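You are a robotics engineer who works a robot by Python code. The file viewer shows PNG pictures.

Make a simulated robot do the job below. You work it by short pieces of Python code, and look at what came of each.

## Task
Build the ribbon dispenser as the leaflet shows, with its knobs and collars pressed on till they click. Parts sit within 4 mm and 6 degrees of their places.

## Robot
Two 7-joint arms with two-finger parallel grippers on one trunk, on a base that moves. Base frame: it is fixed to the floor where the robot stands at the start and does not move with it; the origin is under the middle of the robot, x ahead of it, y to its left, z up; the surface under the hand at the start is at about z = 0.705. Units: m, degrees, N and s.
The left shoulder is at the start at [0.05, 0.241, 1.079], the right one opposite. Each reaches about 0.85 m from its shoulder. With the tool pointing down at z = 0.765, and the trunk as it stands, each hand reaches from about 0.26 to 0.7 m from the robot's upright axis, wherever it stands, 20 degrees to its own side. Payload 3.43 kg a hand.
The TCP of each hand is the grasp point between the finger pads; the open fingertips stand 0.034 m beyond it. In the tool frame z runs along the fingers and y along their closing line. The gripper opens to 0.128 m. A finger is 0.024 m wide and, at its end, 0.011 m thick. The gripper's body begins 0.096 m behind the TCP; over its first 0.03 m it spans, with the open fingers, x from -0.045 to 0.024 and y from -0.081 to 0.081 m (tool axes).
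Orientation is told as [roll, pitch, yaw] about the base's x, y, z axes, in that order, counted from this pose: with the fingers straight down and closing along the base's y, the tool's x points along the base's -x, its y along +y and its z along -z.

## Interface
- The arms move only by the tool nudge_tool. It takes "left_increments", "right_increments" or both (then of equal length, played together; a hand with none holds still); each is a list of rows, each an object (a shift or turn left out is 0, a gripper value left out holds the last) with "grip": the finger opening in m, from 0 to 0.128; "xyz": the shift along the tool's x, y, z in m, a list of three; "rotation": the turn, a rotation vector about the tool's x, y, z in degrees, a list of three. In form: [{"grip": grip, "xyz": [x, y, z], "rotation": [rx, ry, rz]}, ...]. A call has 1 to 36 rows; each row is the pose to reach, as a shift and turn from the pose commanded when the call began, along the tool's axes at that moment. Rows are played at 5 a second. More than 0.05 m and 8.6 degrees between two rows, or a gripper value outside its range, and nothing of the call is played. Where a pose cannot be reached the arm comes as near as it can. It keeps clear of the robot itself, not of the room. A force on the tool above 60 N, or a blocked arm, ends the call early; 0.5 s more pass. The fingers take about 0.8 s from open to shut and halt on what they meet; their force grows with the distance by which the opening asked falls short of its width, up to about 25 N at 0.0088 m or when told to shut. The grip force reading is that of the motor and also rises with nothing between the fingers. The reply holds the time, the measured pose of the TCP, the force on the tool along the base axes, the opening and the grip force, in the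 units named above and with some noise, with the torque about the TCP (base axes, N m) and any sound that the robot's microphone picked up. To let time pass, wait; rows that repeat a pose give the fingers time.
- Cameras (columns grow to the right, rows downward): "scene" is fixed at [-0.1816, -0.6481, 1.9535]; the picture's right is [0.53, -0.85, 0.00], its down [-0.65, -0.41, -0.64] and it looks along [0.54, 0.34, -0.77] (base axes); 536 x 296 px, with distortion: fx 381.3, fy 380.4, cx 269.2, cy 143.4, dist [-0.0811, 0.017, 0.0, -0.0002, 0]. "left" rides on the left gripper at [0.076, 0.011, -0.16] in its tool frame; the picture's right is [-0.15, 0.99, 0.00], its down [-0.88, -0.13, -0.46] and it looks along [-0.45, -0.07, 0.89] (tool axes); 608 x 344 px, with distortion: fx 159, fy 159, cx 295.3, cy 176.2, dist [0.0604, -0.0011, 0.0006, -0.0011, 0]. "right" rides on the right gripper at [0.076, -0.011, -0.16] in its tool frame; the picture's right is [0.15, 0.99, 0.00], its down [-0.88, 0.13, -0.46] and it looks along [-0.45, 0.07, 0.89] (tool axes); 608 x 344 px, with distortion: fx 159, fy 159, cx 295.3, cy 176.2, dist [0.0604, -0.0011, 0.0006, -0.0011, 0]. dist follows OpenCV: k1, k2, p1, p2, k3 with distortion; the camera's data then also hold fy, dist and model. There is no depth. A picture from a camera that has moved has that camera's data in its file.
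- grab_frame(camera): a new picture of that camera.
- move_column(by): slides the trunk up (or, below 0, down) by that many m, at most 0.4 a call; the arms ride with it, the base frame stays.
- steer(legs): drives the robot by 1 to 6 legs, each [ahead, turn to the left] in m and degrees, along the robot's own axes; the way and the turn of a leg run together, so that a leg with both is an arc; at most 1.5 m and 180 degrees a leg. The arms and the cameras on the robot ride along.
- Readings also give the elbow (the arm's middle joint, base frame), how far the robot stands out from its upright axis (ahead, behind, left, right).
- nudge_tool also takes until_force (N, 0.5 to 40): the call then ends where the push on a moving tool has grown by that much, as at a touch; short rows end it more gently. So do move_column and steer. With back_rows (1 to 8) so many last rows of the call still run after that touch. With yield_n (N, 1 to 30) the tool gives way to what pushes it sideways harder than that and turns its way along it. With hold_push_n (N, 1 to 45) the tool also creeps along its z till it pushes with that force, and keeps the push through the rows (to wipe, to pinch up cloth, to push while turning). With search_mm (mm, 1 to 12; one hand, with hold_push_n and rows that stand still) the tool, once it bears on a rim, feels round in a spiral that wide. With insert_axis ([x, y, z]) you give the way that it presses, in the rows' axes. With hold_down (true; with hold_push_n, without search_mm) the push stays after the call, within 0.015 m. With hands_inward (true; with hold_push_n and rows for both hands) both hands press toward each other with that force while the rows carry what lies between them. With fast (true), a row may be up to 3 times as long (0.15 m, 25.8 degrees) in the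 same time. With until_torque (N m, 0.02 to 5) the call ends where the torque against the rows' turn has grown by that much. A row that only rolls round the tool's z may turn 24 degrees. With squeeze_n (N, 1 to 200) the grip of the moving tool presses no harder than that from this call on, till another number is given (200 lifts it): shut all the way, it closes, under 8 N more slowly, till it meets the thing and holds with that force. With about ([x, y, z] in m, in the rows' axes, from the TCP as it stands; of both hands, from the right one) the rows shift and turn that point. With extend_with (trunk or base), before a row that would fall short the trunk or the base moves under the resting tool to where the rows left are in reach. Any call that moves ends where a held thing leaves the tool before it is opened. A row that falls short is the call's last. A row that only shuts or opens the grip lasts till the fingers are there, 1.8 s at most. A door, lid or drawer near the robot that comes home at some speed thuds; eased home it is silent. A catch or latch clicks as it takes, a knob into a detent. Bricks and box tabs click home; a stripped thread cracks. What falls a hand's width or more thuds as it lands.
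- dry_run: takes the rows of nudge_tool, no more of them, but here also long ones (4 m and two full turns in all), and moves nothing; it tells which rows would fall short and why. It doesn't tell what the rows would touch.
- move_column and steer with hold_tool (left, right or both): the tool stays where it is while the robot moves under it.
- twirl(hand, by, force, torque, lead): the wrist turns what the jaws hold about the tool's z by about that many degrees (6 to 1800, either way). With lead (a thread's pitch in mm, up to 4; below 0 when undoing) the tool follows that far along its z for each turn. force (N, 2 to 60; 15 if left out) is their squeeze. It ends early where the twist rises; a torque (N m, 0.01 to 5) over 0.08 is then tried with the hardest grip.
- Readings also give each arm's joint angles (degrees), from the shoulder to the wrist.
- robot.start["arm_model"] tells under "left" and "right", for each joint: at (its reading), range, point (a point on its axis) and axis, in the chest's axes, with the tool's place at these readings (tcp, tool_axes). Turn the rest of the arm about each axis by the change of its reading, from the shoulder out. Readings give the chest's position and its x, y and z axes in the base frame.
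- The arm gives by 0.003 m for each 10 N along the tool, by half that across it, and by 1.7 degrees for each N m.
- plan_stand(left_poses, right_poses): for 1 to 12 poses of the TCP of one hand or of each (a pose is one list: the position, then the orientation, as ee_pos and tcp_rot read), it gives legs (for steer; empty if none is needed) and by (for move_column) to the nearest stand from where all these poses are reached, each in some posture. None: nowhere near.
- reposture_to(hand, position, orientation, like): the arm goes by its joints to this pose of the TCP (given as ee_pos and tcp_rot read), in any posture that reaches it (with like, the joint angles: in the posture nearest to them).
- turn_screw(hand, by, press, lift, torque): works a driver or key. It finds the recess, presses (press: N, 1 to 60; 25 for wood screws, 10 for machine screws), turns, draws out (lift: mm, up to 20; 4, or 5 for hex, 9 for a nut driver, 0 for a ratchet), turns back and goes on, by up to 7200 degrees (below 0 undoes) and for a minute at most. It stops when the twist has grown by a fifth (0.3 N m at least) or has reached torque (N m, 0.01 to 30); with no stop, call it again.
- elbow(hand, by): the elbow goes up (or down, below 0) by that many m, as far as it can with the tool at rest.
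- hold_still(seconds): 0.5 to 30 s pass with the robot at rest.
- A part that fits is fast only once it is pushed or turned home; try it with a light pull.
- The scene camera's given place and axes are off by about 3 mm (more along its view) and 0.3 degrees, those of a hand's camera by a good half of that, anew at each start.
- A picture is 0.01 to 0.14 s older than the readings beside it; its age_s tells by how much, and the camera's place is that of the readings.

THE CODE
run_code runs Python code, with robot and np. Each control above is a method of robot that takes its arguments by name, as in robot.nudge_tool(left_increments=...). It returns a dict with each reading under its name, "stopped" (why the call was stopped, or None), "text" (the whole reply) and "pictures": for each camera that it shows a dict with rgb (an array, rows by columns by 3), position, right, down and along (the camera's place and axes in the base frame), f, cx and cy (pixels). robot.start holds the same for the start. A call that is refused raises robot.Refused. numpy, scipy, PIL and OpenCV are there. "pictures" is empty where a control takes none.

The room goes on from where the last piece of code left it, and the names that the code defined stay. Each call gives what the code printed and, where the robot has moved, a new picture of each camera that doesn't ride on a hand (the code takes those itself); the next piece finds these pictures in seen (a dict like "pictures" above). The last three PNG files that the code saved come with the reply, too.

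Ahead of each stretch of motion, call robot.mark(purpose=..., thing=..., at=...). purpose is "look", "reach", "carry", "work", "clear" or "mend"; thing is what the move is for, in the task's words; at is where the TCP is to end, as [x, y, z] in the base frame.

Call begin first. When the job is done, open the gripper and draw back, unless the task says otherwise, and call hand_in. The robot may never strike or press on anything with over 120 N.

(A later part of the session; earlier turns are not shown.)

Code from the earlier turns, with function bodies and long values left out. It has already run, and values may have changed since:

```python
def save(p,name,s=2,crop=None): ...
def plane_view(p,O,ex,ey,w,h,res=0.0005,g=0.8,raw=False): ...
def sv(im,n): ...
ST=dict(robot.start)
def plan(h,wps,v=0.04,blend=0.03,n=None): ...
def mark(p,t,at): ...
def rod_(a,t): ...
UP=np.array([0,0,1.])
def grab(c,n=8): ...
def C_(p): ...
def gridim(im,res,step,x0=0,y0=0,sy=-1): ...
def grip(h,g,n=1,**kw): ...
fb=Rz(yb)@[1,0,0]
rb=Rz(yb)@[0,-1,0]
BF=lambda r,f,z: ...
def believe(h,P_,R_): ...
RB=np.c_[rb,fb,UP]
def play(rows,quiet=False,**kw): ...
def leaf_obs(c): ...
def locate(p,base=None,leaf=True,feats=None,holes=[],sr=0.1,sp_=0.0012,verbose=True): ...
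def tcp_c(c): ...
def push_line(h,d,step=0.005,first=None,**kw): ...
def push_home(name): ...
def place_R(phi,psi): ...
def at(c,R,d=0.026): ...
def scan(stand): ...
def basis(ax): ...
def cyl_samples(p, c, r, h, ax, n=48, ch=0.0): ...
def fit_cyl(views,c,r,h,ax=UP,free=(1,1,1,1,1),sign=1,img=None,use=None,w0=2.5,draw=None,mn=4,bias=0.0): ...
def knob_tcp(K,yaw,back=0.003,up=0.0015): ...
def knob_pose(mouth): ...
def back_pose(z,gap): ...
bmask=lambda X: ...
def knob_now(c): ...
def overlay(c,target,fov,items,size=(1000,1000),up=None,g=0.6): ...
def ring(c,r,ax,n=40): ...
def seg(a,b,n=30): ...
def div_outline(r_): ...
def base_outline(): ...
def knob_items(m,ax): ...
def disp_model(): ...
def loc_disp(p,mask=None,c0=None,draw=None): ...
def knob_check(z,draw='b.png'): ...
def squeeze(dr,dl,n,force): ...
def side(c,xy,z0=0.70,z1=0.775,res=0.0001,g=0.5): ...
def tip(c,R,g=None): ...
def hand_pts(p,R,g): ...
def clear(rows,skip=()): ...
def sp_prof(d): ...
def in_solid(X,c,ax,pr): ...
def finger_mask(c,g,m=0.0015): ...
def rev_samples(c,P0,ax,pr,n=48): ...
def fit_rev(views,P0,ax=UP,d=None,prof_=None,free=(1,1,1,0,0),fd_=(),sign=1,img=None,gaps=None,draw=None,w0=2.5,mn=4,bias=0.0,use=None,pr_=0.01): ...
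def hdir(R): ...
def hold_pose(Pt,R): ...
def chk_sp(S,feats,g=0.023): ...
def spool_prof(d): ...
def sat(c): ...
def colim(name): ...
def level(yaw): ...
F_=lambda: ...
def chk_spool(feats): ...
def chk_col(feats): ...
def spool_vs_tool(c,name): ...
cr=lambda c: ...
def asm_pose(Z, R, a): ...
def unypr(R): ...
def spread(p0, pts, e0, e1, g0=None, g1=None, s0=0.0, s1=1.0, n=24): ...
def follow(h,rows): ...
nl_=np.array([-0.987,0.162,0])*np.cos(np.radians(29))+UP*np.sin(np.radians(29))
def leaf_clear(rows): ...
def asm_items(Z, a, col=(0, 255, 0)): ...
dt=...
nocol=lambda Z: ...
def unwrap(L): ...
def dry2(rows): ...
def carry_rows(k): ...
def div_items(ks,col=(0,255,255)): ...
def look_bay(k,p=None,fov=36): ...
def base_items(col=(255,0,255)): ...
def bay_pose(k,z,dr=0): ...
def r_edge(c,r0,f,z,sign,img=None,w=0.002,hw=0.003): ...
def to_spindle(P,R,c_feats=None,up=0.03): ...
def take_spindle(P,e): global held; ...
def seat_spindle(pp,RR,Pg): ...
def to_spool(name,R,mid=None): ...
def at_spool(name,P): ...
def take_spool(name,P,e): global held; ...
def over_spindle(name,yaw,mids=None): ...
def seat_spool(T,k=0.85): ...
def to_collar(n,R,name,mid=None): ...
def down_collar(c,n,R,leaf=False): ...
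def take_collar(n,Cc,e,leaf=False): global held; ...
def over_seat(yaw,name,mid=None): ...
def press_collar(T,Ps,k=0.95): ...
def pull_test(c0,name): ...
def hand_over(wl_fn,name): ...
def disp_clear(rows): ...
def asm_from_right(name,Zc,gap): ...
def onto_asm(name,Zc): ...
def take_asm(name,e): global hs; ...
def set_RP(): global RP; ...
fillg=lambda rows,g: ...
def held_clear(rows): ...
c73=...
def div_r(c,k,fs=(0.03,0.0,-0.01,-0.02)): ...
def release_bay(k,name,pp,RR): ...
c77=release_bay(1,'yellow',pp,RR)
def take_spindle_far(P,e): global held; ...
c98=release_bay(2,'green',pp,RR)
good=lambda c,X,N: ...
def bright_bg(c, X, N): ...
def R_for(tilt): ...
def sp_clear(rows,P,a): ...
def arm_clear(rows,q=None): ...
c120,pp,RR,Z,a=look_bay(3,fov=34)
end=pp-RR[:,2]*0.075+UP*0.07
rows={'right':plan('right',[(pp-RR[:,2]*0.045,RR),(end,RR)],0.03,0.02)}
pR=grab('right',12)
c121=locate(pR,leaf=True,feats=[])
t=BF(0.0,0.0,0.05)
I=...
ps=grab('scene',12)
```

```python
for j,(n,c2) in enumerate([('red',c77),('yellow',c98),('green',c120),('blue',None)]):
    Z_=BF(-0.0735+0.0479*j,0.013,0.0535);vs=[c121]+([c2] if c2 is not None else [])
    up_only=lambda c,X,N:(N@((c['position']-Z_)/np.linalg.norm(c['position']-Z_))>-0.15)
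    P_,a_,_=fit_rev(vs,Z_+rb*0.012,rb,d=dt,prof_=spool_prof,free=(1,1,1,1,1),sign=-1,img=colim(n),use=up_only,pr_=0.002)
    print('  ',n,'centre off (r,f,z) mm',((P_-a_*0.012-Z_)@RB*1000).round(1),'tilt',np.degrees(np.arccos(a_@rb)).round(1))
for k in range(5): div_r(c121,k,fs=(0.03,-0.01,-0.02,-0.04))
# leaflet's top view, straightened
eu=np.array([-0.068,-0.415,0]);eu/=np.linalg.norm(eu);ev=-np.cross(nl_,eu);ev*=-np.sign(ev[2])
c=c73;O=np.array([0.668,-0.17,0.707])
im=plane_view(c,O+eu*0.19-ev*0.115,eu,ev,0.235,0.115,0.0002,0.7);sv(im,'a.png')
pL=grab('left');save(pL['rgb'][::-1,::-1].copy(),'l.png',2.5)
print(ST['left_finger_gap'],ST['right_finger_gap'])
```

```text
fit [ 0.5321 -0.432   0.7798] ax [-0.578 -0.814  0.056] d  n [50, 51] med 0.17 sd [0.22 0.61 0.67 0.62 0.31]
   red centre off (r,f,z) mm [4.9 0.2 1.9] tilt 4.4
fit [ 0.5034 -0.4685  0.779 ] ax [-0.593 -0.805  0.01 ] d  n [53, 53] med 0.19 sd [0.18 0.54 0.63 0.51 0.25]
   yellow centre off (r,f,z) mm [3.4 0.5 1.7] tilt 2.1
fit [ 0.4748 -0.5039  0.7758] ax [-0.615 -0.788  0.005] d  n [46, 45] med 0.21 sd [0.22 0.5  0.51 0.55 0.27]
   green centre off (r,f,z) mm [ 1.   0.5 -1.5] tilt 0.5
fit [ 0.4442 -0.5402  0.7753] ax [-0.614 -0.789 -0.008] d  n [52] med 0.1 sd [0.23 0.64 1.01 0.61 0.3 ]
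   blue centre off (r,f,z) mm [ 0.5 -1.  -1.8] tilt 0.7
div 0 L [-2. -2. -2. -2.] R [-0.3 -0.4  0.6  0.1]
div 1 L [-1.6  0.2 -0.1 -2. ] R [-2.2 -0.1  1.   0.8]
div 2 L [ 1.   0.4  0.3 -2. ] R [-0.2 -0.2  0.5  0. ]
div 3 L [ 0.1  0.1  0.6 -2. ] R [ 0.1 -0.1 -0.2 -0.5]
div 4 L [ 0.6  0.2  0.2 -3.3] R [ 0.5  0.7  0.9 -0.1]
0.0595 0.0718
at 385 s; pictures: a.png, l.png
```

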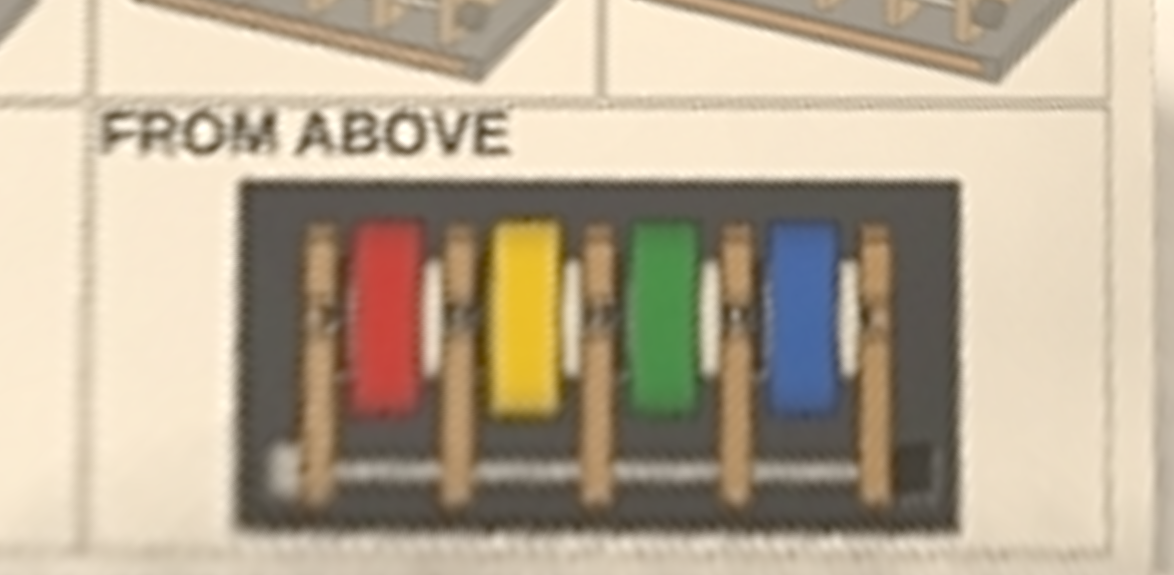

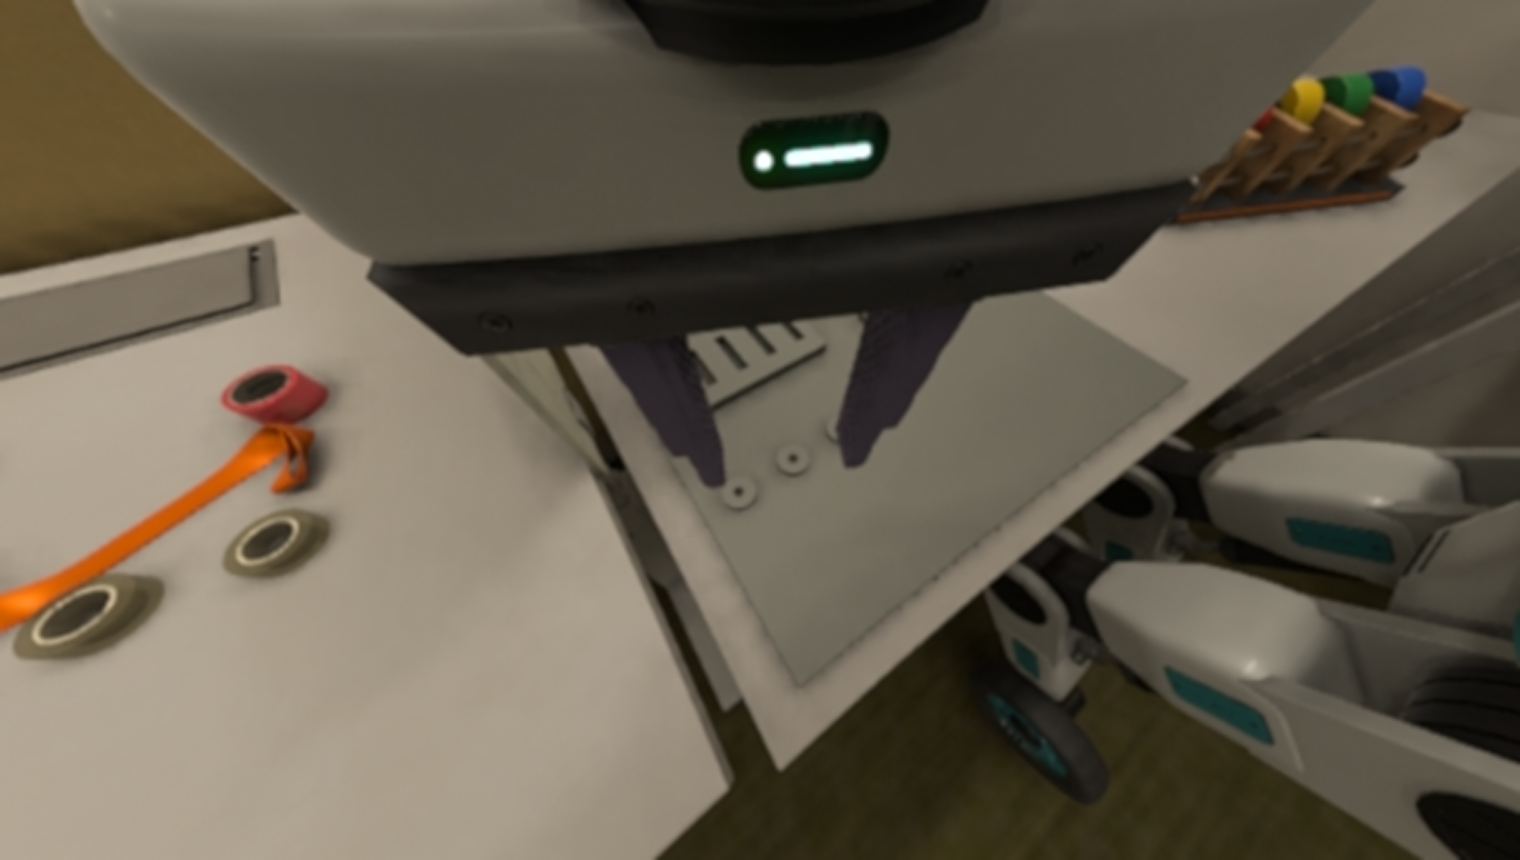

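```python
def rims(c,j,n):
    r0=-0.0739+0.0479*j;v=(c['position']-BF(r0,0.013,0.052))@RB;v[0]=0;v/=np.linalg.norm(v);out=[]
    for ang in (-25,0,25):
        u=rod_([1,0,0],np.radians(ang))@v;f,z=0.013+0.0325*u[1],0.052+0.0325*u[2];im=colim(n)(c)
        out.append((r_edge(c,r0-0.012,f,z,1,im,w=0.005,hw=0.002),r_edge(c,r0+0.012,f,z,-1,im,w=0.005,hw=0.002)))
    out=np.array(out);return 'off %.1f width %.1f view %.0f deg'%(out.mean()-r0*1000,(out[:,1]-out[:,0]).mean(),np.degrees(np.arcsin((c['position']-BF(r0,0.013,0.084))@rb/np.linalg.norm(c['position']-BF(r0,0.013,0.084)))))
for j,(n,cs) in enumerate([('red',['c55','c56','c73','c77','c121']),('yellow',['c76','c77','c94','c98','c121']),('green',['c97','c98','c117','c121']),('blue',['c120','c121'])]):
    for k in cs: print(n,k,rims(globals()[k],j,n))
def top(c,z): return gridim(plane_view(c,BF(-0.13,0.06,z),rb,-fb,0.26,0.12,0.0002,0.7),0.0002,0.01,-0.13,0.06)
sv(top(c121,0.083),'a.png')
cl=C_(pL);sv(overlay(cl,BF(0,0,0.04),22,[],(1200,700),up=UP),'b.png')
```

```text
red c55 off 1.7 width 23.9 view 16 deg
red c56 off 1.8 width 23.9 view 19 deg
red c73 off 1.1 width 22.5 view 23 deg
red c77 off 1.7 width 23.8 view 29 deg
red c121 off 1.5 width 23.8 view 38 deg
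yellow c76 off 2.2 width 24.0 view 16 deg
yellow c77 off 1.6 width 24.2 view 19 deg
yellow c94 off 1.2 width 23.6 view 23 deg
yellow c98 off 1.3 width 23.8 view 28 deg
yellow c121 off 1.5 width 23.8 view 32 deg
green c97 off 0.1 width 24.2 view 16 deg
green c98 off 1.0 width 24.3 view 19 deg
green c117 off 1.0 width 24.1 view 23 deg
green c121 off 1.3 width 24.4 view 25 deg
blue c120 off 0.4 width 24.7 view 16 deg
blue c121 off 1.8 width 25.5 view 17 deg
at 385 s; pictures: a.png, b.png
```

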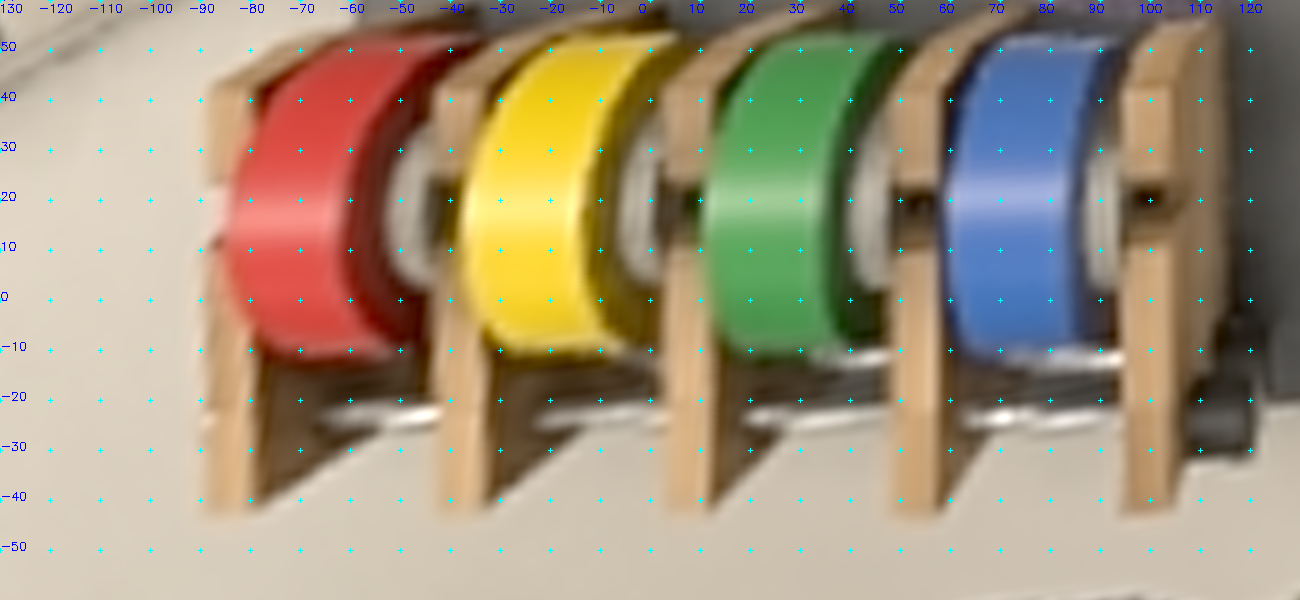

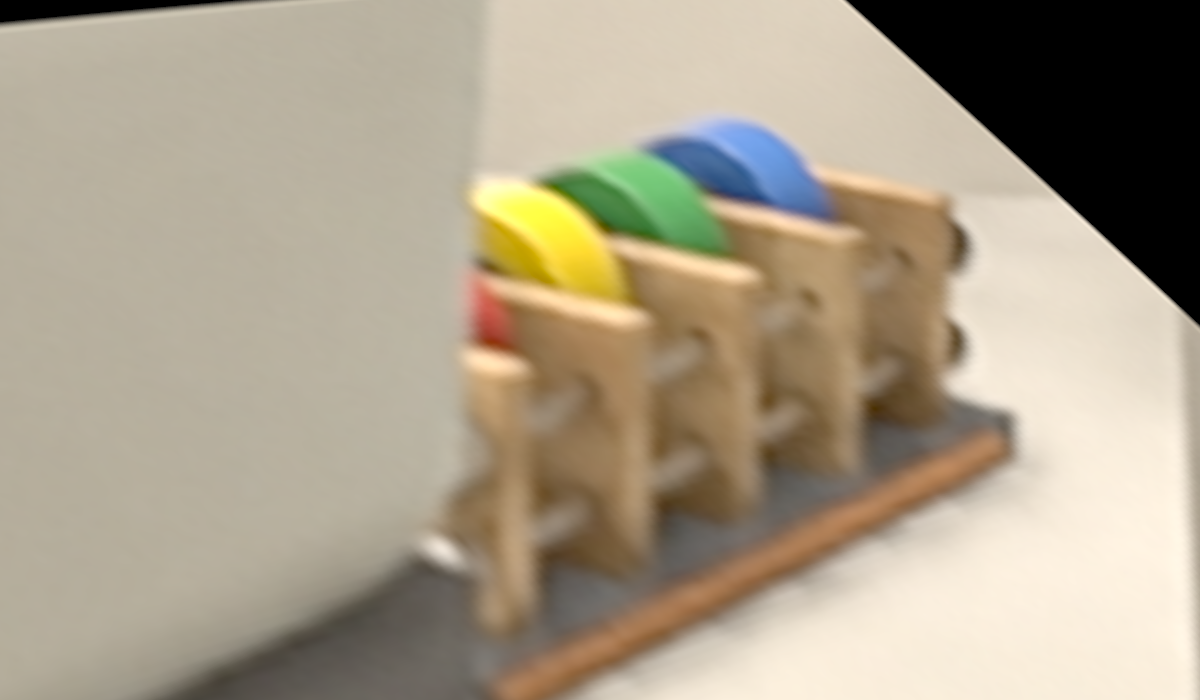

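Request:
hand_in()

```text
Handed in.
```

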